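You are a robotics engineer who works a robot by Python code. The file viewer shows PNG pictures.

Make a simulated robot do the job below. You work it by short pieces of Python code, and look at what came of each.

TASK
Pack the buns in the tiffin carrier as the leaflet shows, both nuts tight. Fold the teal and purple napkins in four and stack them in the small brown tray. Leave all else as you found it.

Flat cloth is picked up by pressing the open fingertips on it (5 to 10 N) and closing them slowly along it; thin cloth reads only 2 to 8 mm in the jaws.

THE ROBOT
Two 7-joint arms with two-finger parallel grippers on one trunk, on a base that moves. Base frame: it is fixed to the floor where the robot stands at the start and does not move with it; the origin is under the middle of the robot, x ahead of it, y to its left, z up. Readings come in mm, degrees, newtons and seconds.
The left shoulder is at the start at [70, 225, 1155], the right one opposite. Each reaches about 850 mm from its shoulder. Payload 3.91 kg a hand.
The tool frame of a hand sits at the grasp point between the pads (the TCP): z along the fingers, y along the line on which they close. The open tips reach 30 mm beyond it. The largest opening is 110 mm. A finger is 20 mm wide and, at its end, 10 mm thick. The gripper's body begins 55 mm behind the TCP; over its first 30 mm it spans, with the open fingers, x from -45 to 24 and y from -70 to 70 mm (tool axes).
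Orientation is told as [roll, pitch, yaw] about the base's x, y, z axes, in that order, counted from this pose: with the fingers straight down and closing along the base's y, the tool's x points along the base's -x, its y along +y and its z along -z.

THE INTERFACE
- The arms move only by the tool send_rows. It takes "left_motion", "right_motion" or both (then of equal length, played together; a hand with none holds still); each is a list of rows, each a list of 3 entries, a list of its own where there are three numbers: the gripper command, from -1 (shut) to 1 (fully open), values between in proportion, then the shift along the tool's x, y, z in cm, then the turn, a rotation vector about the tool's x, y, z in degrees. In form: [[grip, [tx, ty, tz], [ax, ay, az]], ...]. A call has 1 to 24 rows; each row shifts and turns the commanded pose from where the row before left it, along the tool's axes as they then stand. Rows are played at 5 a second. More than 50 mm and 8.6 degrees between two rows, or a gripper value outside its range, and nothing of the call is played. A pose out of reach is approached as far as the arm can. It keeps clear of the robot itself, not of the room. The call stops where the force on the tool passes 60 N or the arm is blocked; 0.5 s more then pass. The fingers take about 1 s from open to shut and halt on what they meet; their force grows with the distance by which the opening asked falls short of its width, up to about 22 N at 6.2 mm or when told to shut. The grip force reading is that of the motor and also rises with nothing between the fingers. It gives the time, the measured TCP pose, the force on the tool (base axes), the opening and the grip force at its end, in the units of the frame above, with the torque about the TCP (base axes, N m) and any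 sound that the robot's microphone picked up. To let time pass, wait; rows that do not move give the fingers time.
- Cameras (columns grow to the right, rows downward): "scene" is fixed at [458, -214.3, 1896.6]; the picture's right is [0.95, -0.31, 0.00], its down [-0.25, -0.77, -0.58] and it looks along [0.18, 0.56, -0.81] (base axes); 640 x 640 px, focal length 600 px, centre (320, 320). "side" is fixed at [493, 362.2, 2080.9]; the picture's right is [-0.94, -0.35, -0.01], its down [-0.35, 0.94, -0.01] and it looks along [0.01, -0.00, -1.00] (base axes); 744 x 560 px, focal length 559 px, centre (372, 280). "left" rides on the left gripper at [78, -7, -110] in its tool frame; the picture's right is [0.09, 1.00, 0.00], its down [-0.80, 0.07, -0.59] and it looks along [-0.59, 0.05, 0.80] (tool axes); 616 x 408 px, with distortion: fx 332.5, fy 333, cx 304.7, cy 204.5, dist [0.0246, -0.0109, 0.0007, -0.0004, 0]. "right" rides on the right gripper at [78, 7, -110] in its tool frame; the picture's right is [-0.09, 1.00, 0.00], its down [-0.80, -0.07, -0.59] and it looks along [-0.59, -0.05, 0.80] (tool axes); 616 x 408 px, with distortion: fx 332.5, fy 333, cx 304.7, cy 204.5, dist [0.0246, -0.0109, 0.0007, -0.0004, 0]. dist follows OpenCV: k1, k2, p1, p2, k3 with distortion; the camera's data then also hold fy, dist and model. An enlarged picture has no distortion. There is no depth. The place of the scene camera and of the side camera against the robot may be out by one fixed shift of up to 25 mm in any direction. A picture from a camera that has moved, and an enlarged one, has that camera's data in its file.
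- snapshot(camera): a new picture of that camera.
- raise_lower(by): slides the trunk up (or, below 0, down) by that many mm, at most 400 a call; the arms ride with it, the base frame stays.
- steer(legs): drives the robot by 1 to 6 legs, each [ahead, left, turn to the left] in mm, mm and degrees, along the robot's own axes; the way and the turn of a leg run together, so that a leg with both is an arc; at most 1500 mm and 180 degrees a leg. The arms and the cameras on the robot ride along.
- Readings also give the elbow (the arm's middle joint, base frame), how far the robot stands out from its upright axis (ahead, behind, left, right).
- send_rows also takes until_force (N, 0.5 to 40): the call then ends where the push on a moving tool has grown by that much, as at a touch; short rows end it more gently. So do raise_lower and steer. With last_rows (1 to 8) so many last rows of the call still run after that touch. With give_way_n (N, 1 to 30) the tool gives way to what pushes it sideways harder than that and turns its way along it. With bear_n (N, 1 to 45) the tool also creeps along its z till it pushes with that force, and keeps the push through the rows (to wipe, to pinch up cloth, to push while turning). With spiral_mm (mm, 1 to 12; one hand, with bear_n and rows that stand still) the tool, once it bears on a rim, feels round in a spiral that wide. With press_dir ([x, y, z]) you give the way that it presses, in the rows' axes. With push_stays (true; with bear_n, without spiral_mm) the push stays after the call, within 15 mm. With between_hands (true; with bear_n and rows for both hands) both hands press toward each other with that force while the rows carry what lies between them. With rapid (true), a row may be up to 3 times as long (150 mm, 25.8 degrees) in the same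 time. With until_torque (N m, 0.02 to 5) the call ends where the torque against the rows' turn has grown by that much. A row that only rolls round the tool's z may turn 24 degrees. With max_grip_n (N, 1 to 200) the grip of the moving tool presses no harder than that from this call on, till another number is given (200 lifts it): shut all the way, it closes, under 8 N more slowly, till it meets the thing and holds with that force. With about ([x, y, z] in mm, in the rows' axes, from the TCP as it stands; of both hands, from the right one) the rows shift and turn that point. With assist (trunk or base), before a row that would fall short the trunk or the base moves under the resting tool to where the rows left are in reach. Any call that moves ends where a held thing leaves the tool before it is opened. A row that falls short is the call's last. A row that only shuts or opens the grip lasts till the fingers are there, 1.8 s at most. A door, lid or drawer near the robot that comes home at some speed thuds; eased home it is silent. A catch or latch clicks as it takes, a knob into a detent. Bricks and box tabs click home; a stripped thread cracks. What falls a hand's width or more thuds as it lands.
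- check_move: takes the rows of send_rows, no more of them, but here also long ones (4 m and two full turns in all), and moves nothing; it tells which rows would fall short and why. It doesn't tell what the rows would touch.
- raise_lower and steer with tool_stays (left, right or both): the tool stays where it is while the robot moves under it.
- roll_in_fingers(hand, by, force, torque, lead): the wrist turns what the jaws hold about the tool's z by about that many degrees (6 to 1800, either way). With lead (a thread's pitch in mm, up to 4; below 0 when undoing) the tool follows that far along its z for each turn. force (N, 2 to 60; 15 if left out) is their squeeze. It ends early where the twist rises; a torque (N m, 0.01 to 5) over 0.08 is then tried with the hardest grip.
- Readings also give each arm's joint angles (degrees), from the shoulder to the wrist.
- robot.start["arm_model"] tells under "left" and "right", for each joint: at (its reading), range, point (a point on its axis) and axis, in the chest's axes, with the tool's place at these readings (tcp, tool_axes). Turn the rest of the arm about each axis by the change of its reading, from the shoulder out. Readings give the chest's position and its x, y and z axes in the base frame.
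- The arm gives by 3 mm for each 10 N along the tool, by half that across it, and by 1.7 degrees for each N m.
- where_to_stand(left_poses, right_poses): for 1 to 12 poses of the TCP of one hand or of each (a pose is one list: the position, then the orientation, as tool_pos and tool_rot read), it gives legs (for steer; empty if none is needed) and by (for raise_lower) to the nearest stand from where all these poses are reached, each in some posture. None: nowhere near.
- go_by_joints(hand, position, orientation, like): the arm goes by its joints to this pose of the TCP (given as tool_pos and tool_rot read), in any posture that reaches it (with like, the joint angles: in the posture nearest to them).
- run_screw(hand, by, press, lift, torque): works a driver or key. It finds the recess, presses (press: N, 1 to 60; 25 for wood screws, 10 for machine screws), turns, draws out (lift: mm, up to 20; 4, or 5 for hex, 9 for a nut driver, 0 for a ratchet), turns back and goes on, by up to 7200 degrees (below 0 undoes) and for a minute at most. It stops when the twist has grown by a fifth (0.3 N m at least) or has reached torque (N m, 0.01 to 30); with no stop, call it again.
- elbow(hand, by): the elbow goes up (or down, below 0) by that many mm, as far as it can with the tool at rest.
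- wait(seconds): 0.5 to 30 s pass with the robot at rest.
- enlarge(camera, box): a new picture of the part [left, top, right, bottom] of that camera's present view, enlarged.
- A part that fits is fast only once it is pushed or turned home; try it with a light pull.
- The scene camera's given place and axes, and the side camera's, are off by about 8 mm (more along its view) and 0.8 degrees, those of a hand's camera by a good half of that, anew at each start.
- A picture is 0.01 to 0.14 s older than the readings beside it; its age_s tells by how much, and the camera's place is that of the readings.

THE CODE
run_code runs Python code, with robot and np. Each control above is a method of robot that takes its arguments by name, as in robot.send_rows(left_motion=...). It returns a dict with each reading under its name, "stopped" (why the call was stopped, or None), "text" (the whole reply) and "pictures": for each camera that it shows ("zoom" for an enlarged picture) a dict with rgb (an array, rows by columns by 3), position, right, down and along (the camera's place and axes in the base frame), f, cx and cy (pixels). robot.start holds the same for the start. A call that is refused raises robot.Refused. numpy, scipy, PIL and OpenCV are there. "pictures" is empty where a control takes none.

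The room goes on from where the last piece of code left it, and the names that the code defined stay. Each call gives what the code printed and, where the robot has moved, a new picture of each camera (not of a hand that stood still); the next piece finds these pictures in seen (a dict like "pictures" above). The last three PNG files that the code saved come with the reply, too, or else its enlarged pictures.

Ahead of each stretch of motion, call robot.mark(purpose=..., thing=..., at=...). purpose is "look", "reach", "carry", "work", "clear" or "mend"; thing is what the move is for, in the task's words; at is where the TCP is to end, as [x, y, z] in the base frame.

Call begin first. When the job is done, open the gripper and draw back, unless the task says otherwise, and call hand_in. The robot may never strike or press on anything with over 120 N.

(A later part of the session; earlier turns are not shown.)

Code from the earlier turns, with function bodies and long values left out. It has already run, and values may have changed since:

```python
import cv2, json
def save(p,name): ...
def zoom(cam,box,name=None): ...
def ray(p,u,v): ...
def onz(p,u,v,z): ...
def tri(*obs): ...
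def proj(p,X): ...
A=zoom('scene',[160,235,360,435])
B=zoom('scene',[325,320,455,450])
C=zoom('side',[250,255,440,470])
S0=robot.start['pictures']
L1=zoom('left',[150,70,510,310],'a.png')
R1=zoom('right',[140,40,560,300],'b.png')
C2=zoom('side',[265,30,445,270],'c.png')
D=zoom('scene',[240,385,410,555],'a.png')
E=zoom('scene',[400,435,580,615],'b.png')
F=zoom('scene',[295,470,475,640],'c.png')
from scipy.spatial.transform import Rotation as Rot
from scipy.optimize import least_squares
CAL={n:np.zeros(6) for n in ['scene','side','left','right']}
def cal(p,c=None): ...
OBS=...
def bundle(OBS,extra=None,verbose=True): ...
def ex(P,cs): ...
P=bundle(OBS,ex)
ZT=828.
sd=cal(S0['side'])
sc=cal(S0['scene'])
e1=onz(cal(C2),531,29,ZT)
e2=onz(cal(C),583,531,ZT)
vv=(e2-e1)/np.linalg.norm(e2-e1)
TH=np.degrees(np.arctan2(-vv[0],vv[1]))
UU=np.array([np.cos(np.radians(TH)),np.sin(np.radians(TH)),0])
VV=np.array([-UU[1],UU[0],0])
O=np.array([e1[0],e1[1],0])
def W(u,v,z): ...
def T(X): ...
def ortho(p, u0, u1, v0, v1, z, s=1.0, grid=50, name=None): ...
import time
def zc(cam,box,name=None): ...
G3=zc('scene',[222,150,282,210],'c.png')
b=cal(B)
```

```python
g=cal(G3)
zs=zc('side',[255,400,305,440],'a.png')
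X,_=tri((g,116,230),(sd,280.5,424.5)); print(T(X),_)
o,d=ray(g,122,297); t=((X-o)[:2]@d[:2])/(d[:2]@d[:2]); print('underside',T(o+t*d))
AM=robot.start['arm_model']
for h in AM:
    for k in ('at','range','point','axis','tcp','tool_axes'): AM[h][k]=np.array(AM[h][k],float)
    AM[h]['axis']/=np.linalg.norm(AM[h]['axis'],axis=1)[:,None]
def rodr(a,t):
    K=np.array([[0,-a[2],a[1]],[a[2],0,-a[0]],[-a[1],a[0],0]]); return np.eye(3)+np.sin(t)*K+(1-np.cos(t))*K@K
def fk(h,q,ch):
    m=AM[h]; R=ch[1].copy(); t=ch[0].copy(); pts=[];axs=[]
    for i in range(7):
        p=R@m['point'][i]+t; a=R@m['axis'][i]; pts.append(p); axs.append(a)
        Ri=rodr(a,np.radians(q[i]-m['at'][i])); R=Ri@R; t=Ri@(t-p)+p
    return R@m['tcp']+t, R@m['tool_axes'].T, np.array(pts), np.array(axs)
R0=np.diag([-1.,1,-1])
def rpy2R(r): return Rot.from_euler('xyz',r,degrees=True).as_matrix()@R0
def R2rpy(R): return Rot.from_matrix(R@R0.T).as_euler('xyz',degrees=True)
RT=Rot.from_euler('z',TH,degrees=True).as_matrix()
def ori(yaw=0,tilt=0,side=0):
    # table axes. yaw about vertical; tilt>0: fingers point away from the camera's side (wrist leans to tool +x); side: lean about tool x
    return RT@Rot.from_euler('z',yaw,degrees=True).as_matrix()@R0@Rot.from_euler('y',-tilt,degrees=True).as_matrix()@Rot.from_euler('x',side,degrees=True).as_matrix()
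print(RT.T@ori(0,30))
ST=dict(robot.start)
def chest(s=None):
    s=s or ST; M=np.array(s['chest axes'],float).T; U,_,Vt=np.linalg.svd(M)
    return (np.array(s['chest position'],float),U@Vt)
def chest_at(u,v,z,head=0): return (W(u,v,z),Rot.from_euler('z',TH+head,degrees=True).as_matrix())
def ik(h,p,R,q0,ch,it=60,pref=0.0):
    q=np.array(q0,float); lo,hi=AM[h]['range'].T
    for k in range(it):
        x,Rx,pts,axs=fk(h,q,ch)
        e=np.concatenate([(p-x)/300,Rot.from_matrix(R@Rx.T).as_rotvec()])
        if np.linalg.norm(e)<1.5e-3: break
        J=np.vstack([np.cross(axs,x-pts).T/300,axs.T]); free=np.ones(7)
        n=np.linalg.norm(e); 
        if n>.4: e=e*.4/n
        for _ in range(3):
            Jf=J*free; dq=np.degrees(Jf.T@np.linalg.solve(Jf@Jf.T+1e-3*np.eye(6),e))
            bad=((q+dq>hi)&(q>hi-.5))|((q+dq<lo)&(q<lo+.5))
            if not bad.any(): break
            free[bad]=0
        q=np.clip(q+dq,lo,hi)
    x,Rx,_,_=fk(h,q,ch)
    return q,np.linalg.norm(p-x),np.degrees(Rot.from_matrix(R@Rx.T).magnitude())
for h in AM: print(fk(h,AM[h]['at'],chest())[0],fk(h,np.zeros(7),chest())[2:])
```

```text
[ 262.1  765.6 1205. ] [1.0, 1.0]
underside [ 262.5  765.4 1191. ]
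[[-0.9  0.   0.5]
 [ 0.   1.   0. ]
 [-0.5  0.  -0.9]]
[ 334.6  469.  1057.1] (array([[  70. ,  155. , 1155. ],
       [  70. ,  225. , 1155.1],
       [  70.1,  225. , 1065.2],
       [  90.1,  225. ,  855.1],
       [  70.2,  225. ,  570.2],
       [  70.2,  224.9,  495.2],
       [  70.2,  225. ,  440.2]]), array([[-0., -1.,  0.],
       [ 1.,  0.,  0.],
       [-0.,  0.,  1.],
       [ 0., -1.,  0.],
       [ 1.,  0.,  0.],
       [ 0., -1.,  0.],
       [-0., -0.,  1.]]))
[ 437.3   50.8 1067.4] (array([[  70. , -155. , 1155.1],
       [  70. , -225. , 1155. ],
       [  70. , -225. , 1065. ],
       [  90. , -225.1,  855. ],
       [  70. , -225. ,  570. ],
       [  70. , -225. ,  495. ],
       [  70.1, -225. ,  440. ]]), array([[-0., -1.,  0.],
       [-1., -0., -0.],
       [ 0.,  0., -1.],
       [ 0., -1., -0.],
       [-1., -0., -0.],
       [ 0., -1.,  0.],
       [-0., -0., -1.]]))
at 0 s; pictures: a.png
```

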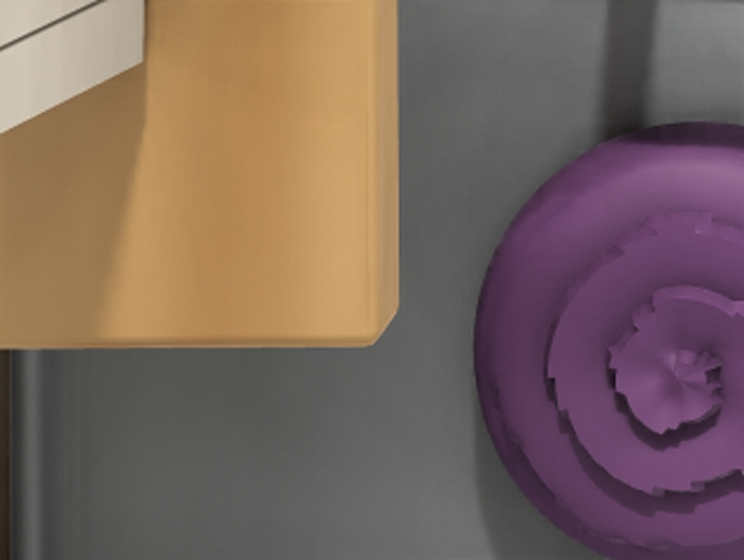

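```python
BOX={'shelf':([258,-200,1187],[420,768,1208]),'leaflet':([280,230,1208],[420,740,1650]),'back':([410,-2000,0],[600,2000,2500]),
     'lwall':([-3000,958,0],[600,1200,2500]),'table':([0,0,0],[410,936,828])}
def spheres(h,q,ch):
    x,R,pts,ax=fk(h,q,ch); S=[]
    for t in np.linspace(0.3,1,4): S.append((*(pts[1]*(1-t)+pts[3]*t),58))
    for t in np.linspace(0.2,1,6): S.append((*(pts[3]*(1-t)+pts[4]*t),46))
    for s in (-22,22):
        S.append((*(pts[4]+s*ax[4]),46)); S.append((*(pts[5]+s*ax[5]),44))
    S.append((*pts[6],46))
    for l in [(82,0,-118,28),(-15,40,-80,36),(-15,-40,-80,36),(-40,0,-105,30)]:
        S.append((*(x+R@np.array(l[:3])),l[3]))
    return np.array(S)
def clearance(h,q,ch,boxes=None):
    S=spheres(h,q,ch); Pt=np.stack([(S[:,:3]-O)@UU,(S[:,:3]-O)@VV,S[:,2]],1); best=(1e9,'',0)
    for n,(lo,hi) in (boxes or BOX).items():
        d=np.linalg.norm(np.maximum(np.maximum(np.array(lo)-Pt,Pt-np.array(hi)),0),axis=1)-S[:,3]
        i=int(np.argmin(d))
        if d[i]<best[0]: best=(round(float(d[i])),n,i)
    return best
def selfclear(h,q,ch):
    S=spheres(h,q,ch)[3:]; L=(S[:,:3]-ch[0])@ch[1]
    d=np.linalg.norm(np.maximum(np.maximum(np.array([-120,-150,-700])-L,L-np.array([150,150,200])),0),axis=1)-S[:,3]
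    return round(float(d.min()))
def margin(h,q):
    lo,hi=AM[h]['range'].T; return float(np.min(np.minimum(q-lo,hi-q)))
rng=np.random.default_rng(0)
def sols(h,p,R,ch,n=25):
    lo,hi=AM[h]['range'].T; out=[]
    for k in range(n):
        q0=lo+(hi-lo)*(.1+.8*rng.random(7))
        q,ep,er=ik(h,p,R,q0,ch,it=50)
        if ep<1.5 and er<.5: out.append((q,margin(h,q),clearance(h,q,ch),selfclear(h,q,ch)))
    return out
def show(h,p,R,ch,n=30,top=4):
    s=sols(h,p,R,ch,n); s.sort(key=lambda a:-min(a[1]*3,a[2][0],a[3]+20))
    for q,m,c,sc_ in s[:top]: print('   ',np.round(q).astype(int).tolist(),round(m),c,sc_,'elbow',T(fk(h,q,ch)[2][3]).round())
    if not s: print('    none')
t0=time.time()
for zc_ in (1155,1300):
  ch=chest_at(-370,480,zc_,0); print('chest z',zc_)
  for n,h,p,R in [('nut','left',W(335,640,865),ori(0)),('bun2','left',W(273,855,870),ori(0)),('top','left',W(90,460,1030),ori(0)),('pink','left',W(95,637,890),ori(0)),('rodR','right',W(340,325,950),ori(0,45)),('nap','right',W(20,230,858),ori(0))]:
    print(n); show(h,p,R,ch,20,3)
print(time.time()-t0)
```

```text
chest z 1155
nut
    [78, -9, 2, 6, 34, -83, -25] 4 (5, 'back', 18) 154 elbow [ -10.  654. 1115.]
    [67, -7, -4, 26, 18, -93, -10] 16 (5, 'back', 18) 143 elbow [ -22.  665. 1058.]
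    [69, -8, -3, 21, 26, -91, -18] 15 (5, 'back', 18) 146 elbow [ -18.  660. 1071.]
bun2
    [50, 11, 11, 55, -4, -106, -12] 9 (27, 'lwall', 16) 146 elbow [-67. 765. 981.]
    [50, 11, 12, 55, -7, -106, -9] 9 (27, 'lwall', 16) 146 elbow [-66. 764. 982.]
    [50, 11, 13, 55, -12, -106, -5] 9 (27, 'lwall', 16) 146 elbow [-66. 764. 983.]
top
    [150, -6, -141, 97, -24, 53, -162] 6 (108, 'shelf', 18) 39 elbow [-141.  657. 1405.]
    [120, 7, -103, 86, -83, 31, 168] 1 (108, 'shelf', 18) 141 elbow [ -43.  720. 1305.]
    [153, -10, -146, 97, -12, 54, -155] 1 (108, 'shelf', 18) 27 elbow [-156.  640. 1410.]
pink
    [109, 36, -116, 104, -73, 12, 156] 11 (35, 'lwall', 3) 205 elbow [ -63.  865. 1232.]
    [124, 28, -136, 107, -55, 21, 163] 9 (70, 'lwall', 3) 191 elbow [ -71.  830. 1297.]
    [103, 38, -108, 103, -78, 8, 154] 6 (28, 'lwall', 3) 205 elbow [ -61.  872. 1209.]
rodR
    [36, 1, -13, 84, 3, -75, 10] 24 (68, 'shelf', 13) 79 elbow [-109.  250.  925.]
    [43, 13, -19, 81, -39, -71, 58] 36 (54, 'shelf', 13) 135 elbow [-87. 190. 955.]
    [48, 18, -25, 79, -48, -67, 71] 36 (52, 'shelf', 13) 156 elbow [-77. 170. 975.]
nap
    [119, 55, -133, 122, -66, 5, 152] 14 (74, 'table', 17) 159 elbow [-135.   17. 1235.]
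    [-56, 128, 41, 122, -62, 7, 153] 10 (74, 'table', 16) 159 elbow [-133.   25. 1252.]
    [-66, 123, 54, 121, -71, 3, 151] 0 (74, 'table', 17) 159 elbow [-137.   10. 1216.]
chest z 1300
nut
    none
bun2
    [49, 10, 10, 33, 13, -83, -27] 31 (27, 'lwall', 16) 141 elbow [ -66.  756. 1125.]
    [49, 13, 9, 32, -15, -82, -1] 30 (27, 'lwall', 16) 151 elbow [ -70.  775. 1126.]
    [48, 12, 10, 33, -7, -83, -8] 31 (27, 'lwall', 16) 146 elbow [ -71.  769. 1123.]
top
    [95, 9, -98, 85, -83, 6, 167] 1 (108, 'shelf', 18) 178 elbow [  -5.  728. 1326.]
    [95, 9, -97, 85, -84, 5, 167] 0 (108, 'shelf', 18) 179 elbow [  -5.  729. 1324.]
    [94, 9, -97, 85, -84, 5, 166] 0 (108, 'shelf', 18) 179 elbow [  -5.  729. 1323.]
pink
    [6, 1, -12, 99, 9, -105, 4] 10 (106, 'table', 17) 16 elbow [-250.  704. 1005.]
    [74, 36, -95, 90, -75, -13, 143] 9 (36, 'lwall', 3) 205 elbow [ -61.  864. 1229.]
    [72, 36, -93, 90, -76, -14, 142] 8 (35, 'lwall', 3) 205 elbow [ -62.  865. 1225.]
rodR
    [28, -1, -13, 72, 8, -55, 6] 22 (69, 'shelf', 13) 44 elbow [-146.  260. 1044.]
    [27, -2, -12, 72, 9, -55, 3] 21 (70, 'shelf', 13) 39 elbow [-147.  266. 1043.]
    [44, 24, -47, 71, -24, -50, 68] 47 (52, 'shelf', 13) 164 elbow [ -99.  144. 1108.]
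nap
    [57, 57, -84, 104, -73, -22, 133] 11 (74, 'table', 17) 159 elbow [-149.   13. 1203.]
    [-5, 13, -15, 107, 53, -104, -36] 11 (74, 'table', 16) 64 elbow [-311.  188. 1006.]
    [-3, 17, -19, 106, 64, -107, -42] 8 (74, 'table', 16) 73 elbow [-298.  172. 1010.]
2.488003969192505
at 0 s; pictures: none, as the robot has not moved
```

```python
def score(h,q,ch,boxes=None):
    return min(margin(h,q)*3,clearance(h,q,ch,boxes)[0]+25,selfclear(h,q,ch)+10)
def nullv(h,q,ch):
    x,Rx,pts,axs=fk(h,q,ch); J=np.vstack([np.cross(axs,x-pts).T/300,axs.T]); return np.linalg.svd(J)[2][-1]
def best(h,p,R,q0,ch,steps=12):
    q,ep,er=ik(h,p,R,q0,ch,it=80)
    if ep>2 or er>1: return q,-ep-er*3
    s=score(h,q,ch); st=12
    for k in range(steps):
        n=nullv(h,q,ch); imp=False
        for sg in (1,-1):
            q2,ep,er=ik(h,p,R,np.clip(q+sg*st*n,*AM[h]['range'].T),ch,it=12)
            if ep<2 and er<1:
                s2=score(h,q2,ch)
                if s2>s+.2: q,s,imp=q2,s2,True; break
        if not imp:
            st/=2
            if st<3: break
    return q,s
del BOX['back']; BOX['back']=([425,-2000,0],[600,2000,2500])
def LP(cu,cv): return [('teal',W(225,370,858),ori(-30)),('green',W(228,527,893),ori(0)),('g_top',W(cu-53,cv,1060),ori(-90)),('g_low',W(cu-53,cv,893),ori(-90)),
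   ('bun3',W(320,705,865),ori(0)),('b_top',W(cu,cv,1050),ori(-50)),('b_low',W(cu,cv,868),ori(-50)),('yel',W(42,718,893),ori(-90)),('bun2',W(273,855,865),ori(-60)),('bun1',W(178,853,865),ori(-60)),
   ('bar',W(245,785,885),ori(0)),('barp',W(cu,cv,1070),ori(-90)),('nut',W(335,640,865),ori(0)),('nR0',W(cu,cv-67,1035),ori(-45)),('nR1',W(cu,cv-67,1035),ori(-135)),('nL0',W(cu,cv+67,1035),ori(-45)),('nL1',W(cu,cv+67,1035),ori(-135))]
seeds={'down':[45,15,-20,70,0,-90,0],'up':[100,40,-100,100,-60,10,110]}
t0=time.time()
for fam in seeds:
  for bu,bv,hd in [(-330,400,0),(-330,480,0),(-380,440,0),(-380,400,-10),(-400,400,-20)]:
    for z in ((1250,1330,1410) if fam=='down' else (1100,1200,1300)):
        ch=chest_at(bu,bv,z,hd)
        r=[best('left',p,R,seeds[fam],ch)[1] for n,p,R in LP(90,385)]
        print(fam,bu,bv,hd,z,np.round(r).astype(int).tolist())
print(time.time()-t0)
```

```text
down -330 400 0 1250 [22, 21, -125, -36, 60, -110, 12, 1, 29, 31, 34, -123, 45, -83, -83, -107, -107]
down -330 400 0 1330 [36, 44, -519, 17, 60, -59, -16, 40, 29, 31, 86, -72, 43, -31, -31, -56, -56]
down -330 400 0 1410 [13, 73, -27, -9, -222, 5, 51, 38, -187, 31, 88, -26, -75, 8, -48, 10, -48]
down -330 480 0 1250 [3, 27, -111, -48, 60, -88, 10, 1, 29, 26, 29, -100, 45, -58, -57, -616, -98]
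down -330 480 0 1330 [-6, 32, -60, -29, 60, -35, 14, 41, 29, 31, 65, -49, 15, 1, 1, -47, -47]
down -330 480 0 1410 [-268, 59, -48, -29, -49, 6, 41, 35, 15, 31, 93, 2, -82, 3, 3, 9, -48]
down -380 440 0 1250 [8, 39, -108, -48, -4, -82, 18, 1, 29, 31, 48, -95, -30, -47, -47, -92, -93]
down -380 440 0 1330 [-22, 63, -57, -26, -202, -43, 33, 39, -33, 31, 95, -44, -223, 4, 4, -57, -44]
down -380 440 0 1410 [-461, 53, -48, 38, -145, 13, 47, 50, -365, 31, 15, 8, -231, 10, 1, 14, -36]
down -380 400 -10 1250 [41, 24, -124, 2, 60, -111, 16, 1, 29, 31, 40, -123, 45, -88, -88, -107, -107]
down -380 400 -10 1330 [62, 64, -72, 27, -3, -62, 4, 39, 15, 31, 96, -73, -11, -32, -46, -173, -57]
down -380 400 -10 1410 [15, 85, -6, 29, -201, 8, 63, 45, -137, 31, 83, -9, -173, 15, -26, 12, 12]
down -400 400 -20 1250 [45, 19, -512, 1, 60, -116, 16, 1, 29, 31, 37, -479, 45, -596, -99, -681, -299]
down -400 400 -20 1330 [86, 55, -283, 34, 60, -465, 37, 38, 29, 31, 92, -552, 42, -64, -64, -239, -184]
down -400 400 -20 1410 [77, 87, -3, 38, -590, 6, 67, 43, -94, 31, 85, -6, -180, 16, -31, 11, 11]
up -330 400 0 1100 [49, 40, 61, 86, 31, 68, 80, 10, 26, 26, 22, 62, 24, 56, 55, 65, 64]
up -330 400 0 1200 [48, 30, 89, 81, 38, 82, 76, 26, 29, 31, 21, 81, 26, 58, 59, 74, 73]
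up -330 400 0 1300 [30, 24, 86, 76, 0, 78, 76, 36, 21, 31, 21, 79, -17, 56, 56, 72, 73]
up -330 480 0 1100 [-3, 42, 57, 56, 36, 47, 51, 4, 29, 4, 24, 45, 21, 8, 8, 73, 74]
up -330 480 0 1200 [-9, 32, 60, 50, 36, 53, 47, 5, 29, 8, 22, 52, 14, 15, 15, 82, 81]
up -330 480 0 1300 [-32, 28, 54, 48, 8, 50, 44, 13, 29, 21, 22, 51, -23, 16, 15, 78, 79]
up -380 440 0 1100 [-4, 44, 64, 70, -68, 52, 62, 28, -16, 31, 25, 48, -149, 15, 16, 65, 66]
up -380 440 0 1200 [-12, 37, 71, 66, -89, 61, 59, 28, -13, 31, 24, 60, -174, 27, 27, 71, 70]
up -380 440 0 1300 [-32, 33, 69, 63, -210, 61, 55, 38, -184, 31, 25, 62, -244, 29, 29, 73, 71]
up -380 400 -10 1100 [54, 35, 57, 72, 2, 57, 68, -28, 1, 16, 20, 53, -8, 64, 64, 50, 47]
up -380 400 -10 1200 [56, 29, 73, 73, 10, 65, 71, 19, 20, 31, 21, 63, -6, 71, 71, 58, 57]
up -380 400 -10 1300 [54, 24, 74, 75, -17, 67, 75, 47, -9, 31, 21, 67, -41, 72, 72, 62, 63]
up -400 400 -20 1100 [50, 30, 45, 60, 19, 41, 59, -198, 10, -9, 11, 37, 16, 51, 50, 30, 29]
up -400 400 -20 1200 [53, 24, 59, 65, 39, 53, 65, 70, 29, 31, 21, 49, 30, 59, 59, 40, 41]
up -400 400 -20 1300 [51, 21, 63, 73, 2, 59, 77, 56, 10, 31, 21, 57, -10, 65, 65, 52, 52]
10.15168046951294
at 0 s; pictures: none, as the robot has not moved
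```

```python
sR=[145,0,-123,93,-50,53,-165]; sR2=[100,40,-100,100,-60,10,110]
for bu,bv,hd in [(-340,400,0),(-350,400,-8)]:
  for z in (1155,1220):
    ch=chest_at(bu,bv,z,hd); print(bu,bv,hd,z)
    for h,n,p,R in [('right','rod',W(340,325,940),ori(3,45)),('right','rod35',W(340,325,920),ori(3,35)),('right','hover',W(120,120,1020),ori(3,45)),('right','put',W(90,318,940),ori(3,45)),
                    ('left','rod',W(333,460,940),ori(3,45)),('left','hover',W(120,700,1020),ori(3,45)),('left','put',W(90,452,940),ori(3,45)),
                    ('right','teal',W(225,370,858),ori(30)),('right','teal2',W(385,370,858),ori(30)),('left','teal2',W(385,370,858),ori(-30))]:
        out=[]
        for sd_ in (sR,sR2):
            q,s=best(h,p,R,sd_,ch); out.append((np.round(q).astype(int).tolist(),round(s)))
        print('  ',h,n,*out)
```

```text
-340 400 0 1155
   right rod ([126, -4, -147, 89, -36, -10, -172], -59) ([110, 18, -123, 83, -45, -18, 153], 58)
   right rod35 ([124, -4, -147, 85, -36, 0, -172], -74) ([112, 11, -131, 76, -43, -2, 157], 42)
   right hover ([170, 32, -147, 144, -53, -7, -172], -115) ([102, 85, -87, 138, -70, -22, 137], 18)
   right put ([119, 22, -118, 135, -74, -35, -161], 28) ([85, 41, -88, 133, -84, -48, 172], -33)
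   left rod ([125, -4, -147, 86, -37, -8, -172], -26) ([101, 18, -110, 80, -56, -28, 153], 56)
   left hover ([170, 39, -147, 144, -60, -7, -172], -114) ([111, 86, -96, 137, -72, -24, 140], 5)
   left put ([128, 5, -123, 130, -70, -25, -145], 41) ([79, 38, -85, 128, -84, -52, 172], -64)
   right teal ([133, -17, -147, 95, -22, 30, -172], -158) ([105, 1, -127, 66, -62, 29, 127], 58)
   right teal2 ([120, -11, -147, 73, -25, 33, -172], -256) ([89, -15, -147, 21, -49, 62, 111], -137)
   left teal2 ([118, -15, -147, 67, -22, 37, -172], -239) ([47, -23, -147, 2, -84, 93, 34], -691)
-340 400 0 1220
   right rod ([117, -5, -147, 86, -38, -17, -172], -65) ([57, 23, -59, 79, -44, -55, 96], 85)
   right rod35 ([115, -5, -147, 82, -37, -6, -172], -81) ([40, 6, -27, 74, -32, -72, 55], 83)
   right hover ([142, 36, -147, 143, -59, -38, -172], -91) ([101, 87, -102, 137, -55, -32, 127], 20)
   right put ([118, 11, -133, 130, -61, -42, -158], 41) ([72, 37, -89, 128, -84, -62, 172], -12)
   left rod ([115, -5, -147, 83, -38, -14, -172], -32) ([54, 19, -55, 79, -42, -64, 96], 88)
   left hover ([140, 42, -147, 142, -63, -38, -172], -85) ([101, 88, -102, 137, -57, -34, 131], 3)
   left put ([119, -1, -130, 125, -67, -35, -142], 50) ([66, 33, -85, 123, -84, -67, 172], -40)
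   right teal ([125, -18, -147, 93, -26, 22, -172], -171) ([97, -1, -128, 61, -59, 24, 126], 54)
   right teal2 ([114, -12, -147, 72, -28, 26, -172], -269) ([129, 21, -147, 110, 29, 38, 172], -602)
   left teal2 ([112, -15, -147, 67, -25, 30, -172], -254) ([64, -23, -147, 2, -75, 73, 82], -375)
-350 400 -8 1155
   right rod ([125, -14, -147, 80, -31, -5, -172], -65) ([107, 4, -123, 70, -42, -12, 149], 66)
   right rod35 ([123, -14, -147, 77, -31, 6, -172], -81) ([108, -3, -129, 61, -43, 4, 152], 50)
   right hover ([156, 20, -147, 137, -43, -20, -172], -95) ([93, 69, -79, 129, -69, -24, 134], 44)
   right put ([141, -3, -135, 129, -41, -24, -159], 36) ([88, 27, -90, 124, -84, -46, 172], -13)
   left rod ([125, 6, -147, 92, -43, -13, -172], -34) ([101, 30, -109, 87, -59, -31, 154], 52)
   left hover ([154, 55, -147, 144, -76, -27, -172], -94) ([130, 100, -110, 140, -78, -24, 137], 11)
   left put ([127, 13, -125, 135, -74, -27, -141], 28) ([75, 50, -80, 133, -84, -53, 172], -70)
   right teal ([133, -23, -147, 88, -14, 35, -172], -159) ([97, -15, -122, 41, -72, 30, 111], 23)
   right teal2 ([121, -23, -147, 66, -21, 37, -172], -272) ([63, -23, -147, 2, -84, 90, 49], -486)
   left teal2 ([117, -6, -147, 71, -27, 32, -172], -242) ([82, -17, -147, 8, -64, 70, 102], -194)
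-350 400 -8 1220
   right rod ([116, -15, -147, 77, -34, -11, -172], -75) ([65, 11, -68, 66, -41, -48, 94], 85)
   right rod35 ([115, -15, -147, 74, -33, -1, -172], -93) ([100, -4, -132, 57, -39, 0, 151], 45)
   right hover ([142, 19, -147, 135, -46, -32, -172], -93) ([49, 66, -45, 128, -67, -37, 121], 48)
   right put ([125, -3, -137, 124, -46, -35, -162], 30) ([77, 26, -93, 120, -80, -59, 167], 13)
   left rod ([115, 6, -147, 88, -42, -19, -172], -36) ([95, 29, -112, 84, -51, -34, 152], 50)
   left hover ([140, 57, -147, 144, -75, -42, -172], -89) ([151, 114, -141, 139, -73, -38, 122], 16)
   left put ([119, 5, -134, 130, -70, -36, -137], 39) ([60, 44, -79, 127, -84, -69, 172], -45)
   right teal ([126, -23, -147, 88, -19, 27, -172], -178) ([90, -18, -129, 36, -65, 31, 113], 14)
   right teal2 ([116, -23, -147, 67, -24, 30, -172], -288) ([84, -23, -147, 15, -47, 45, 117], -111)
   left teal2 ([111, -7, -147, 69, -30, 26, -172], -252) ([115, 8, -147, 73, -9, 52, 159], -286)
at 0 s; pictures: none, as the robot has not moved
```

```python
from scipy.spatial.transform import Slerp
from scipy.ndimage import gaussian_filter1d
GR={'left':1.0,'right':1.0}
def pose(h): return np.array(ST[h+'_tool_pos'],float), rpy2R(ST[h+'_tool_rot'])
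def jq(h): return np.array(ST[h+'_joint angles'],float)
def g_of(w): return float(np.clip(w/55.-1,-1,1))
def plan(h,wps,v=42,a=7.5,n=None,start=None,sm=0.8,g0=None):
    """wps: (pos,R or None,grip or None[,speed]); gives a list of (pos,R,grip), one a row"""
    p,R=start if start is not None else pose(h); g=GR[h] if g0 is None else g0
    Ps=[p];Rs=[R];Gs=[g];ts=[0.]
    for w in wps:
        p2=Ps[-1] if w[0] is None else np.array(w[0],float); R2=Rs[-1] if len(w)<2 or w[1] is None else w[1]; g2=Gs[-1] if len(w)<3 or w[2] is None else w[2]
        vv_=w[3] if len(w)>3 else v
        d=max(np.linalg.norm(p2-Ps[-1])/vv_,np.degrees(Rot.from_matrix(Rs[-1].T@R2).magnitude())/a,w[4] if len(w)>4 else 0.3)
        Ps.append(p2);Rs.append(R2);Gs.append(g2);ts.append(ts[-1]+d)
    pad=2*sm; tt=np.arange(-pad-3*sm-.1,ts[-1]+pad+3*sm+.1,0.05); tc=np.clip(tt,0,ts[-1])
    Pp=np.stack([np.interp(tc,ts,np.array(Ps)[:,i]) for i in range(3)],1); Gg=np.interp(tc,ts,Gs)
    Q=Slerp(ts,Rot.from_matrix(Rs))(tc).as_quat()
    for i in range(1,len(Q)):
        if Q[i]@Q[i-1]<0: Q[i]*=-1
    if sm>0:
        Pp=gaussian_filter1d(Pp,sm/0.05,axis=0,mode='nearest',truncate=2.0); Q=gaussian_filter1d(Q,sm/0.05,axis=0,mode='nearest',truncate=2.0)
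    e=1.3*sm; N=max(int(np.ceil(ts[-1]+2*e)),1)
    if n: N=max(n,N) if n>0 else N
    out=[]
    for t in np.linspace(-e,ts[-1]+e,N+1)[1:]:
        i=int(np.argmin(abs(tt-t))); out.append((Pp[i],Rot.from_quat(Q[i]).as_matrix(),float(Gg[i])))
    out[-1]=(Ps[-1],Rs[-1],Gs[-1])
    return out
def rows_of(path,start):
    p,R=start; rows=[]
    for p2,R2,g in path:
        rows.append([float(g),(R.T@(p2-p)/10).tolist(),np.degrees(Rot.from_matrix(R.T@R2).as_rotvec()).tolist()]); p,R=p2,R2
    return rows
def sim(h,path,q=None,ch=None,boxes=None,opt=False):
    q=jq(h) if q is None else q; ch=ch or chest(); worst=(1e9,); mm=1e9; em=0; qs=[]
    for i,(p,R,g) in enumerate(path):
        if opt: q,_=best(h,p,R,q,ch,steps=1)
        q,ep,er=ik(h,p,R,q,ch); c=clearance(h,q,ch,boxes)+(i,); qs.append(q)
        if c[0]<worst[0]: worst=c
        mm=min(mm,margin(h,q)); em=max(em,ep+3*er)
    return dict(q=np.round(q).astype(int).tolist(),clear=worst,margin=round(mm),err=round(em,1),qs=qs)
def psim(h,path,**k):
    s=sim(h,path,**k); print(h,len(path),{a:b for a,b in s.items() if a!='qs'}); return s
def upd(r):
    for k,v in r.items():
        if k!='pictures': ST[k]=v
    return r
def status(hs=('left','right')):
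    for h in hs:
        p,R=pose(h); e=Rot.from_matrix(RT.T@R@R0.T).as_euler('xyz',degrees=True)
        print(h,'T',T(p),'rpy',e,'w',ST[h+'_width'],'gf',ST[h+'_gripper_force'],'F',RT.T@np.array(ST[h+'_ft_force']),'M',np.round(RT.T@np.array(ST[h+'_ft_torque']),2).tolist(),'q',np.round(jq(h)).astype(int).tolist(),clearance(h,jq(h),chest()))
def check(left=None,right=None):
    a={h+'_motion':rows_of(pa,pose(h))[:24] for h,pa in (('left',left),('right',right)) if pa}
    n=max(len(x) for x in a.values())
    for k in a: a[k]+= [[a[k][-1][0],[0,0,0],[0,0,0]]]*(n-len(a[k]))
    t=robot.check_move(**a)['text']; print(t); return t
def play(left=None,right=None,quiet=False,**kw):
    ps={h:list(pa) for h,pa in (('left',left),('right',right)) if pa}
    n=max(len(x) for x in ps.values())
    for h in ps: ps[h]+=[ps[h][-1]]*(n-len(ps[h]))
    rows={h:rows_of(ps[h],pose(h)) for h in ps}
    k=int(np.ceil(n/24)); cuts=np.linspace(0,n,k+1).round().astype(int)
    for a,b in zip(cuts[:-1],cuts[1:]):
        r=upd(robot.send_rows(**{h+'_motion':rows[h][a:b] for h in ps},**kw))
        for h in ps: GR[h]=rows[h][b-1][0]
        extra=[l for l in r['text'].split('\n') if not any(l.startswith(s) for s in ('t:','left_','right_','trunk','robot x','stands','chest'))]
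        if r['stopped'] or (extra and not quiet): print('stopped:',r['stopped'],extra)
        if r['stopped']: break
    if not quiet: status(ps.keys())
    return r
def grip(h,w,n=1,**kw):
    g=g_of(w); r=upd(robot.send_rows(**{h+'_motion':[[g,[0,0,0],[0,0,0]]]*n},**kw)); GR[h]=g
    print(h,'width',r[h+'_width'],'gf',r[h+'_gripper_force'],r['stopped']); return r
def mark(purpose,thing,at): robot.mark(purpose=purpose,thing=thing,at=[float(x) for x in at])
def snap(cam,name=None):
    p=robot.snapshot(camera=cam)['pictures'][cam]; p['cam']=cam
    if name: save(p,name)
    return p
for z in (1180,1240):
    ch=chest_at(-350,390,z,-4); print(z)
    for tl,zz in ((35,945),(45,940)):
        Rr=ori(3,tl); st=(W(340,325,zz),Rr); q,s=best('right',*st,[57,23,-59,79,-44,-55,96],ch); print(np.round(q),s)
        pa=plan('right',[(W(330,325,zz+55),),(W(200,130,zz+70),),(W(100,318,zz+40),),(W(100,318,zz),)],start=st)
        psim('right',pa,q=q,ch=ch); psim('right',pa,q=q,ch=ch,opt=True)
    for y in (-15,-30):
        Rl=ori(y,30); st=(W(215,365,860),Rl); q,s=best('left',*st,[80,20,-80,80,-50,-30,110],ch); print(np.round(q),s)
        psim('left',plan('left',[(W(375,365,865),)],start=st),q=q,ch=ch,opt=True)
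```

```text
1180
[ 47.  -3. -24.  69. -31. -78.  49.] 59
right 16 {'q': [7, -9, -18, 123, -59, -105, 64], 'clear': (0, 'shelf', 13, 2), 'margin': 1, 'err': np.float64(0.4)}
right 16 {'q': [15, 14, -41, 126, 4, -100, 33], 'clear': (7, 'shelf', 13, 2), 'margin': 10, 'err': np.float64(0.2)}
[ 62.  14. -57.  72. -49. -56.  95.] 85
right 16 {'q': [83, 30, -90, 123, -84, -52, 172], 'clear': (31, 'shelf', 13, 2), 'margin': 0, 'err': np.float64(14.5)}
right 16 {'q': [83, 30, -90, 123, -84, -52, 172], 'clear': (31, 'shelf', 13, 2), 'margin': 0, 'err': np.float64(14.5)}
[  89.   20. -105.   90.  -58.  -26.  145.] 77.02545416090805
left 6 {'q': [84, 2, -99, 38, -52, -10, 115], 'clear': (30, 'back', 16, 5), 'margin': 25, 'err': np.float64(0.3)}
[  85.   26. -100.   92.  -53.  -23.  124.] 90
left 6 {'q': [79, 5, -86, 37, -53, -10, 90], 'clear': (17, 'back', 16, 5), 'margin': 28, 'err': np.float64(0.2)}
1240
[ 54.   6. -43.  61. -47. -61.  78.] 56
right 16 {'q': [9, -3, -18, 116, -84, -97, 93], 'clear': (-6, 'shelf', 13, 2), 'margin': 0, 'err': np.float64(0.4)}
right 16 {'q': [9, 7, -26, 119, -57, -92, 78], 'clear': (-2, 'shelf', 13, 2), 'margin': 0, 'err': np.float64(0.3)}
[ 60.  15. -64.  69. -37. -51.  91.] 85
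right 16 {'q': [71, 29, -91, 119, -78, -63, 164], 'clear': (31, 'shelf', 13, 2), 'margin': 0, 'err': np.float64(0.5)}
right 16 {'q': [73, 29, -93, 119, -77, -62, 165], 'clear': (31, 'shelf', 13, 2), 'margin': 1, 'err': np.float64(0.3)}
[  78.   20. -102.   85.  -53.  -33.  136.] 90
left 6 {'q': [74, -2, -86, 28, -47, -18, 99], 'clear': (30, 'back', 16, 5), 'margin': 21, 'err': np.float64(0.3)}
[ 68.  26. -89.  86. -50. -32. 109.] 90
left 6 {'q': [75, 0, -90, 28, -46, -6, 87], 'clear': (17, 'back', 16, 5), 'margin': 23, 'err': np.float64(0.2)}
at 0 s; pictures: none, as the robot has not moved
```

```python
for bu,bv,hd,z in [(-380,390,-14,1155),(-380,390,-14,1210),(-390,400,-17,1180)]:
    ch=chest_at(bu,bv,z,hd); print(bu,bv,hd,z,[round(best('left',p,R,seeds['up'],ch)[1]) for n,p,R in LP(95,375)])
    for seed in ([47,-3,-24,69,-31,-78,49],[62,14,-57,72,-49,-56,95]):
        Rr=ori(3,45); st=(W(340,325,940),Rr); q,ep,er=ik('right',*st,seed,ch); print(np.round(q),score('right',q,ch))
        pa=plan('right',[(W(330,325,990),),(W(190,130,1005),),(W(100,308,980),),(W(100,308,940),)],start=st)
        s=psim('right',pa,q=q,ch=ch); print('   self',min(selfclear('right',x,ch) for x in s['qs']))
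    Rl=ori(-15,30); st=(W(215,365,860),Rl); q,s=best('left',*st,[80,20,-80,80,-50,-30,110],ch)
    psim('left',plan('left',[(W(375,365,865),)],start=st),q=q,ch=ch)
```

```text
-380 390 -14 1155 [56, 29, 64, 70, 37, 58, 67, -38, 29, 26, 18, 55, 33, 64, 66, 48, 49]
[ 58. -10. -40.  53. -22. -61.  49.] 38.18789998855674
right 15 {'q': [22, 2, -34, 115, -54, -90, 74], 'clear': (40, 'shelf', 13, 1), 'margin': 7, 'err': np.float64(0.3)}
   self -17
[ 72.  -5. -60.  47. -43. -47.  84.] 52.53723726487187
right 15 {'q': [82, 19, -84, 112, -81, -49, 158], 'clear': (36, 'shelf', 13, 1), 'margin': 0, 'err': np.float64(0.3)}
   self 146
left 6 {'q': [91, 17, -109, 49, -52, -4, 125], 'clear': (30, 'back', 16, 5), 'margin': 25, 'err': np.float64(0.2)}
-380 390 -14 1210 [54, 25, 66, 69, 38, 60, 69, 45, 29, 31, 21, 61, 26, 67, 69, 52, 52]
[ 56.  -9. -45.  49. -18. -54.  50.] 41.01936241467758
right 15 {'q': [28, 17, -49, 113, -39, -79, 77], 'clear': (40, 'shelf', 13, 1), 'margin': 14, 'err': np.float64(0.4)}
   self 27
[ 68.  -6. -66.  45. -35. -43.  82.] 52.26398908596926
right 15 {'q': [55, 20, -67, 109, -73, -67, 131], 'clear': (36, 'shelf', 13, 1), 'margin': 0, 'err': np.float64(0.4)}
   self 142
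left 6 {'q': [84, 15, -106, 43, -47, -7, 120], 'clear': (30, 'back', 16, 5), 'margin': 30, 'err': np.float64(0.2)}
-390 400 -17 1180 [55, 26, 62, 68, 38, 56, 66, 65, 29, 31, 20, 54, 36, 62, 64, 47, 47]
[ 61. -15. -42.  42. -19. -53.  47.] 24.899731950966583
right 15 {'q': [27, 8, -41, 111, -48, -82, 75], 'clear': (41, 'shelf', 13, 1), 'margin': 9, 'err': np.float64(0.4)}
   self 11
[ 73. -12. -63.  36. -37. -40.  79.] 33.26896153727267
right 15 {'q': [64, 17, -70, 107, -77, -60, 137], 'clear': (36, 'shelf', 13, 1), 'margin': 0, 'err': np.float64(0.4)}
   self 140
left 6 {'q': [87, 19, -106, 46, -50, -6, 122], 'clear': (30, 'back', 16, 5), 'margin': 27, 'err': np.float64(0.2)}
at 0 s; pictures: none, as the robot has not moved
```

```python
def steer_to(u,v,hd,**kw):
    c,Rc=chest(); h0=ST['robot x, y, heading'][2]; dh=TH+hd-h0
    d=W(u,v,0)[:2]-c[:2]; a=np.radians(h0+dh/2); leg=[float(d[0]*np.cos(a)+d[1]*np.sin(a)),float(-d[0]*np.sin(a)+d[1]*np.cos(a)),float(dh)]
    print('leg',np.round(leg,1)); r=upd(robot.steer(legs=[leg],**kw)); print(r['stopped'],T(ST['chest position']),ST['robot x, y, heading']); return r
mark('reach','tiffin carrier frame',W(340,325,940))
steer_to(-380,390,-14)
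r=upd(robot.raise_lower(by=55)); print(r['text']); status()
def jsim(h,q1,n=20):
    q0=jq(h); out=[]
    for t in np.linspace(0,1,n):
        q=q0+(np.array(q1)-q0)*t; x,R,_,_=fk(h,q,chest()); out.append((T(x).round().tolist(),clearance(h,q,chest()),selfclear(h,q,chest())))
    return out
ch=chest(); qg,_,_=ik('right',W(340,325,940),ori(3,45),[60,-8,-53,47,-26,-50,63],ch)
qp=sim('right',plan('right',[(W(170,325,1040),)],start=(W(340,325,940),ori(3,45))),q=qg)['qs'][-1]; print(qg,qp)
for o in jsim('right',qp,12): print(o)
```

```text
leg [84.4 29.1  6. ]
None [-379.7  390.3 1154.8] [84.1, 33.9, 5.5]
t: 3.0
left_tool_pos: [371.4, 537.6, 1109.1]
left_tool_rot: [-0.2, 0.2, 5.9]
left_ft_force: [-1.6, -1.2, 1.2]
left_ft_torque: [0.12, -0.36, 0.13]
left_width: 110.1
left_gripper_force: 0.1
left_joint angles: [16.2, 125.1, -10.6, 112.2, -83.8, 34.0, 105.7]
left_elbow: [76.0, 508.0, 1378.0]
right_tool_pos: [516.8, 132.4, 1120.0]
right_tool_rot: [-0.1, 0.2, 5.9]
right_ft_force: [-1.3, 0.2, 0.0]
right_ft_torque: [-0.05, -0.39, -0.04]
right_width: 110.1
right_gripper_force: 0.0
right_joint angles: [145.3, -2.6, -123.7, 92.5, -49.8, 53.6, -172.1]
right_elbow: [351.0, -135.0, 1449.0]
trunk travel left (down, up): [-705.0, 235.0]
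robot x, y, heading: [84.0, 33.8, 5.5]
stands out: [490.0, 260.0, 550.0, 280.0]
chest position: [86.8, 37.0, 1209.4]
chest axes: [[0.9947, 0.1028, -0.0033], [-0.1028, 0.9947, -0.0025], [0.0031, 0.0028, 1.0]]
left T [  61.1  761.6 1109.1] rpy [ -0.2   0.2 -14.3] w 110.1 gf 0.1 F [-1.9 -0.6  1.2] M [-0.01, -0.38, 0.13] q [16, 125, -11, 112, -84, 34, 106] (64, 'lwall', 3)
right T [  57.3  331.1 1120. ] rpy [ -0.1   0.2 -14.3] w 110.1 gf 0.0 F [-1.2  0.6  0. ] M [-0.18, -0.35, -0.04] q [145, -3, -124, 92, -50, 54, -172] (137, 'shelf', 18)
[ 60.8  -7.6 -52.6  47.3 -26.2 -50.7  63.1] [ 35.2  -7.7 -30.   99.6 -55.6 -90.2  71.8]
([54.0, 330.0, 1122.0], (137, 'shelf', 18), 56)
([52.0, 390.0, 1081.0], (143, 'shelf', 16), 81)
([42.0, 452.0, 1059.0], (154, 'shelf', 16), 110)
([31.0, 510.0, 1058.0], (169, 'shelf', 16), 119)
([26.0, 557.0, 1074.0], (183, 'shelf', 16), 109)
([30.0, 586.0, 1102.0], (195, 'shelf', 16), 108)
([48.0, 594.0, 1134.0], (176, 'shelf', 15), 115)
([79.0, 578.0, 1158.0], (152, 'shelf', 15), 130)
([116.0, 538.0, 1165.0], (145, 'shelf', 15), 135)
([151.0, 478.0, 1147.0], (111, 'shelf', 17), 112)
([172.0, 405.0, 1104.0], (89, 'shelf', 17), 83)
([170.0, 325.0, 1040.0], (111, 'shelf', 18), 48)
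at 3 s; pictures: scene, right, left, side
```

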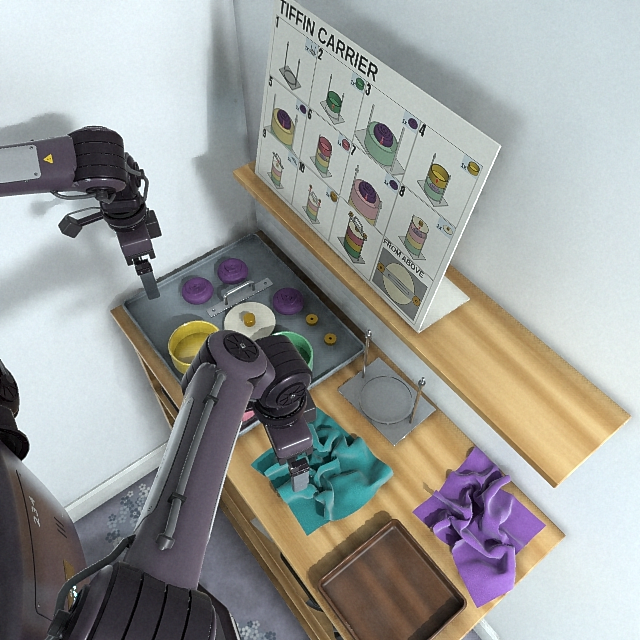

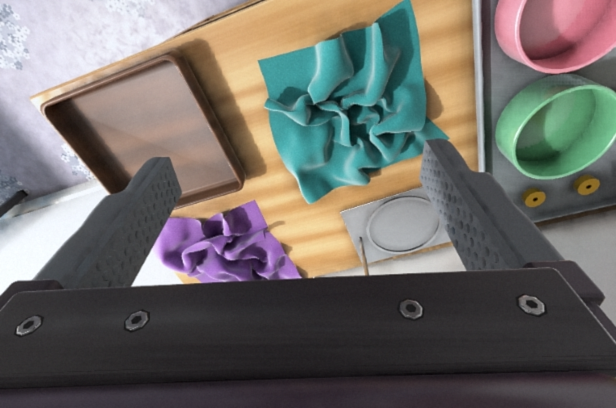

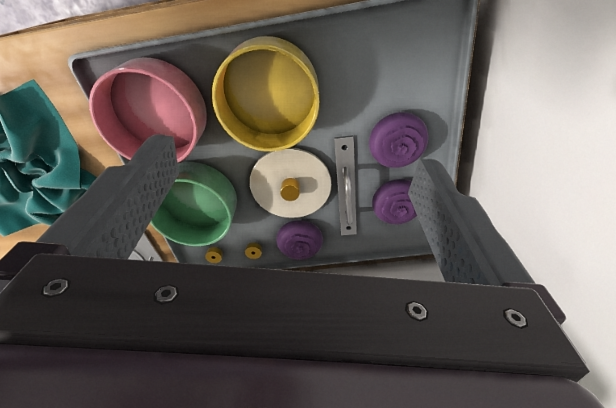

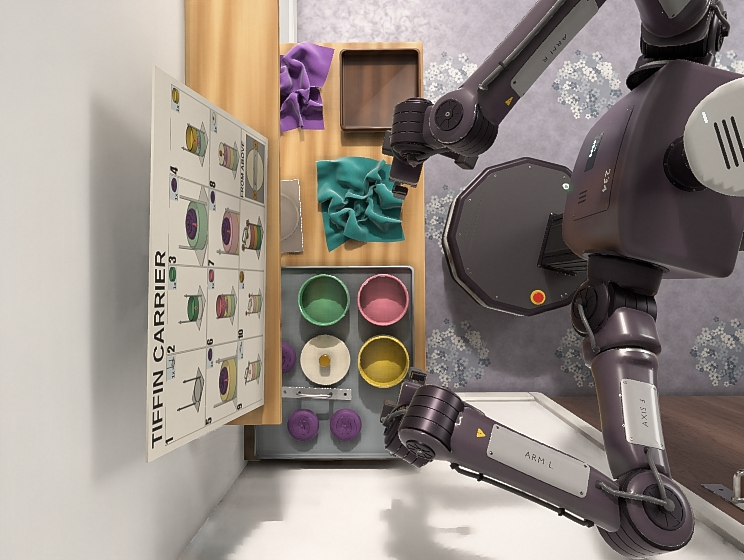

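```python
L2=zc('left',[180,115,420,275],'a.png'); R2=zc('right',[320,130,616,290],'b.png'); R3=zc('right',[140,0,460,290],'c.png'); L3=zc('left',[80,20,340,200]); print(L2['rgb'].shape,R2['rgb'].shape)
```

```text
(411, 616, 3) (411, 616, 3)
at 3 s; pictures: a.png, b.png, c.png
```

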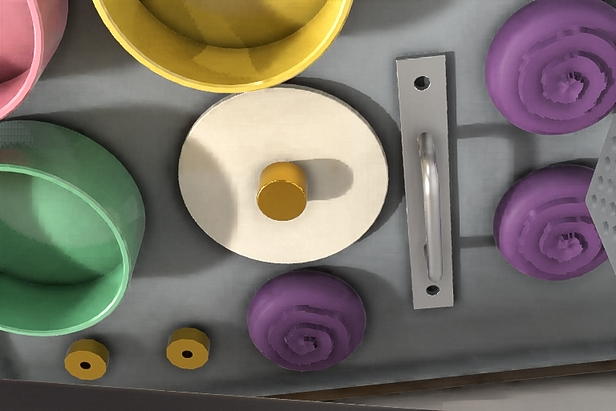

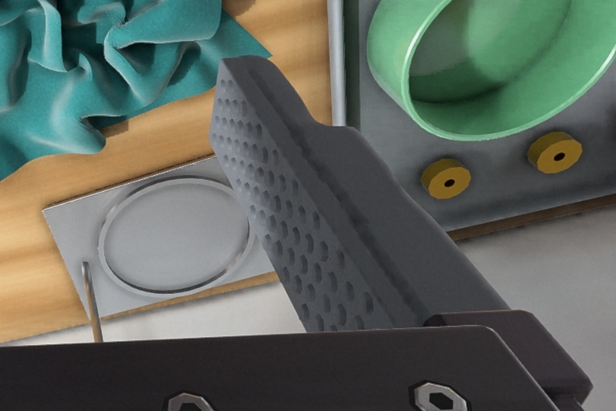

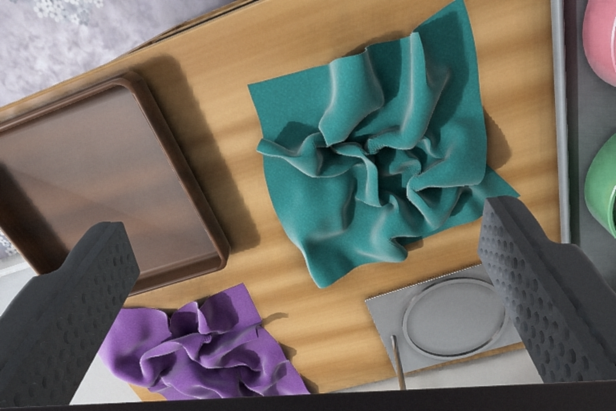

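```python
OBS['knob'].append((L2,282,200)); OBS['holeN'].append((L2,422.5,83)); OBS['holeF'].append((L2,433,290))
OBS['nutA']=[(A,545,331),(L2,86,366),(R2,449.5,184)]; OBS['nutB']=[(A,485.5,268.5),(L2,187,355),(R2,560,157)]
OBS['t1'].append((R3,248,85)); OBS['t2']+=[(R2,273,57),(R3,520,196)]; OBS['p1'].append((R3,243,283)); OBS['pl1']+=[(R2,42,209),(R3,364,300)]
OBS['rodRb']=[(B,421,505),(R2,85,264)]
del OBS['bun1']
def ex(P,cs):
    z=[P[n][2] for n in ['t1','t2','t3','p1','p2']]
    return list((np.array(z)-np.mean(z))/1.0)+[(P['holeN'][2]-P['holeF'][2])/.3,(P['pl1'][2]-P['pl2'][2])/.3,(P['pl1'][2]-P['rodRb'][2])/.3,(P['nutA'][2]-P['nutB'][2])/.3]
P=bundle(OBS,ex)
for n in P: print(n,T(P[n]))
print('hole dist',np.linalg.norm(P['holeN']-P['holeF']))
def circ(p,pts,z):
    X=np.array([T(onz(cal(p),u,v,z))[:2] for u,v in pts]); M=np.c_[2*X,np.ones(len(X))]; s=np.linalg.lstsq(M,(X**2).sum(1),rcond=None)[0]
    r=np.sqrt(s[2]+s[0]**2+s[1]**2); return s[:2],r,np.std(np.linalg.norm(X-s[:2],axis=1))
for z in (875,880,885,890):
    print(z,'green',circ(A,[(314,385),(402,309),(490,385),(400,461)],z),circ(C,[(250,117),(316,50),(382,117),(316,184)],z))
    print(z,'yellow',circ(A,[(26,350),(114,274),(203,345),(114,422)],z),circ(L1,[(214,155),(310,71),(407,150),(312,239)],z))
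```

```text
scene [-0.69, 2.12, -19.95, 0.08, 0.07, -0.26]
side [3.92, -5.24, -12.01, 0.31, 0.17, 0.74]
left [0.62, 0.36, -2.95, 0.01, -0.02, -0.36]
right [0.15, -2.78, 3.15, 0.31, 0.01, -0.57]
knob [543.2 550.7 853.7] [[-0.1, -0.2], [-0.2, 0.2], [-0.2, -0.3], [-0.1, 0.0]]
holeN [474.4 609.3 831.9] [[0.1, 0.5], [0.3, -0.2], [1.7, 0.2], [-0.6, 0.2]]
holeF [604.4 651.  831.9] [[-0.1, 0.1], [-0.3, 0.2], [0.5, -0.6], [-0.6, 0.2]]
t1 [529.9  76.4 821.7] [[0.1, 0.1], [0.4, 0.3], [0.2, 0.2], [-0.1, 0.1]]
t2 [619.7 320.5 821.8] [[0.2, 0.1], [-0.0, -0.2], [1.0, 0.2], [0.5, 0.7], [-1.1, -0.9], [0.3, 0.0]]
t3 [466.5 235.6 821.9] [[0.1, 0.3], [-0.2, 0.1]]
p1 [724.8  59.6 821.8] [[-0.1, -0.3], [-0.1, -0.1], [-0.5, -0.3], [-0.0, 0.2]]
p2 [ 765.5 -121.9  821.8] [[0.1, 0.0], [0.0, 0.2]]
pl1 [740.6 188.2 825.4] [[-0.2, 1.3], [-0.7, 0.0], [0.2, -0.3], [0.7, 1.0], [1.1, 0.2]]
pl2 [674.8 337.8 825.3] [[-0.1, -0.4], [0.4, -0.9]]
nutA [697.4 452.5 843.6] [[-0.0, -0.5], [-0.6, 0.1], [0.2, -0.1]]
nutB [674.7 513.7 843.6] [[0.1, -0.2], [0.3, -0.6], [-0.4, 0.2]]
rodRb [790.3 224.1 825.4] [[0.1, -0.5], [-0.7, -0.7]]
knob [226.8 714.4 853.7]
holeN [182.5 793.2 831.9]
holeF [319.  787.4 831.9]
t1 [ 50.2 274.  821.7]
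t2 [218.9 471.9 821.8]
t3 [ 45.8 445.3 821.9]
p1 [227.3 190.8 821.8]
p2 [202.6   6.5 821.8]
pl1 [286.6 306.  825.4]
pl2 [276.6 469.1 825.3]
nutA [337.5 568.9 843.6]
nutB [337.3 634.2 843.6]
rodRb [345.7 322.4 825.4]
hole dist 136.61090708143973
875 green (array([226.6, 577. ]), np.float64(56.815243078279664), np.float64(0.6205621979830688)) (array([226.5, 578.9]), np.float64(55.69550822493268), np.float64(0.38847025810142893))
875 yellow (array([ 96.4, 713.9]), np.float64(57.39893950579167), np.float64(0.3948031464575306)) (array([ 96.9, 714.3]), np.float64(55.85410269632882), np.float64(0.2115769474855246))
880 green (array([224.9, 574.3]), np.float64(56.541187886423025), np.float64(0.6175688412179671)) (array([226. , 578.8]), np.float64(55.46685368206342), np.float64(0.3868754169352752))
880 yellow (array([ 95.3, 710.5]), np.float64(57.122068783664226), np.float64(0.3928987657634325)) (array([ 94. , 714.6]), np.float64(54.89895492555393), np.float64(0.20795882025791798))
885 green (array([223.2, 571.6]), np.float64(56.26713269456515), np.float64(0.6145754844528784)) (array([225.5, 578.6]), np.float64(55.238199139188765), np.float64(0.3852805757691484))
885 yellow (array([ 94.2, 707.1]), np.float64(56.845198061541886), np.float64(0.3909943850694171)) (array([ 91.2, 714.9]), np.float64(53.943807154768876), np.float64(0.20434069303029795))
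890 green (array([221.5, 568.9]), np.float64(55.99307750270809), np.float64(0.6115821276878662)) (array([225.1, 578.5]), np.float64(55.00954459631658), np.float64(0.38368573460302313))
890 yellow (array([ 93.1, 703.8]), np.float64(56.56832733942627), np.float64(0.38909000437531105)) (array([ 88.3, 715.3]), np.float64(52.98865938399399), np.float64(0.20072256580271128))
at 3 s; pictures: none, as the robot has not moved
```

```python
ZT=821.; BOX['table']=([0,0,0],[415,936,ZT]); BOX['shelf']=([258,-200,1180],[420,772,1204]); BOX['lwall']=([-3000,962,0],[600,1200,2500])
ch=chest(); Rg=ori(3.5,45)
qg,_,_=ik('right',W(346,322,933),Rg,[64,-8,-60,47,-30,-47,72],ch)
pre=W(215,322,990)
qp=sim('right',plan('right',[(pre,)],start=(W(346,322,933),Rg)),q=qg)['qs'][-1]; print(qg,qp)
print(min(o[1] for o in jsim('right',qp,20)),max(o[0][1] for o in jsim('right',qp,20)))
def gbj(h,p,R,like):
    r=upd(robot.go_by_joints(hand=h,position=[float(x) for x in p],orientation=[float(x) for x in R2rpy(R)],like=[float(x) for x in like])); print(r['stopped'],r['t']); status([h]); return r
mark('reach','tiffin carrier frame',W(346,322,933))
gbj('right',pre,Rg,qp)
```

```text
[ 65.   -7.4 -58.9  42.9 -30.  -44.9  70.9] [ 48.9   4.1 -46.   87.2 -54.4 -71.1  87.5]
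(55, 'shelf', 17) 525.0
None 9.3
right T [215.4 322.2 990. ] rpy [  0.1 -44.9   3.4] w 110.1 gf 0.0 F [ 0.7 -0.2  2.2] M [0.1, 0.16, -0.01] q [47, 4, -44, 88, -52, -73, 84] (96, 'shelf', 18)
at 9 s; pictures: scene, right, side
```

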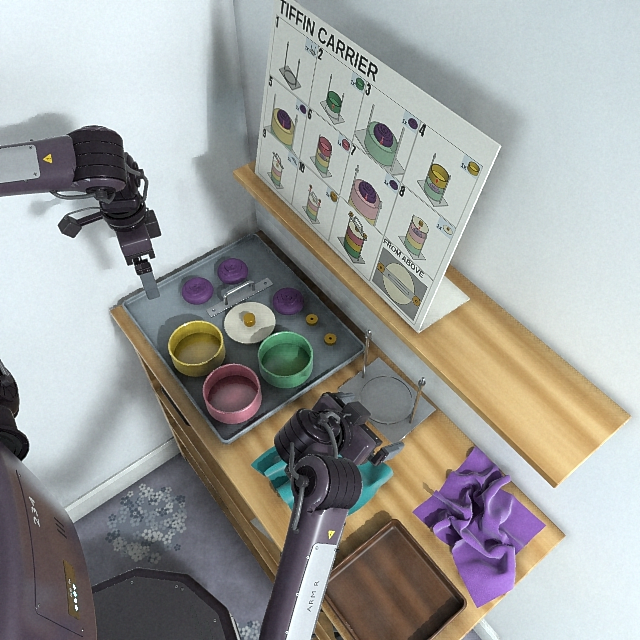

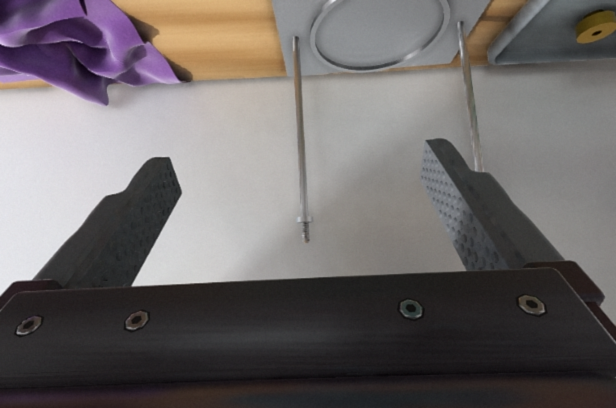

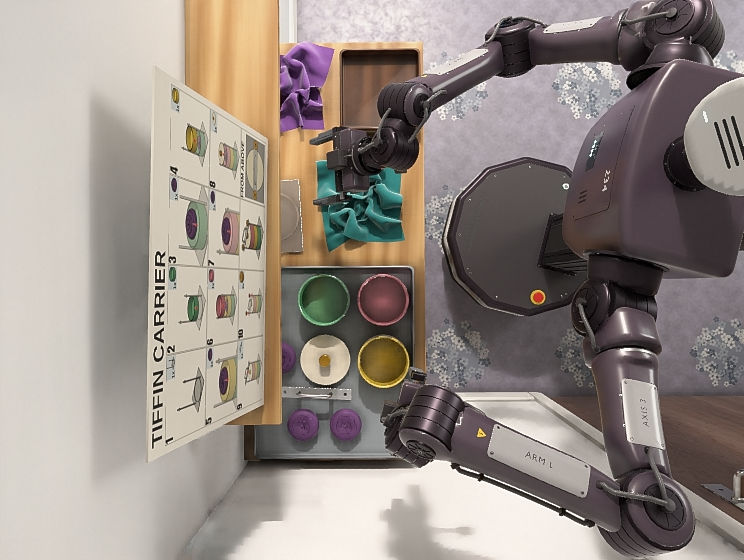

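```python
R4=zc('right',[256,185,356,252],'a.png'); R5=zc('right',[260,0,616,120],'b.png'); R4f=snap('right')
print(tri((cal(R4f),306.5,241),(cal(B),484,285)), T(tri((cal(R4f),306.5,241),(cal(B),484,285))[0]))
print(T(tri((cal(R4f),295.5,38),(cal(B),421,505))[0]),T(tri((cal(R4f),460,23),(cal(B),188,283))[0]),T(tri((cal(R4f),598,33),(cal(A),545,331))[0]))
```

```text
(array([792.4, 225.8, 996. ]), [0.4, 0.4]) [348.2 323.3 996. ]
[347.3 323.3 821. ] [340.2 461.7 820.2] [338.9 572.7 837.7]
at 9 s; pictures: a.png, b.png
```

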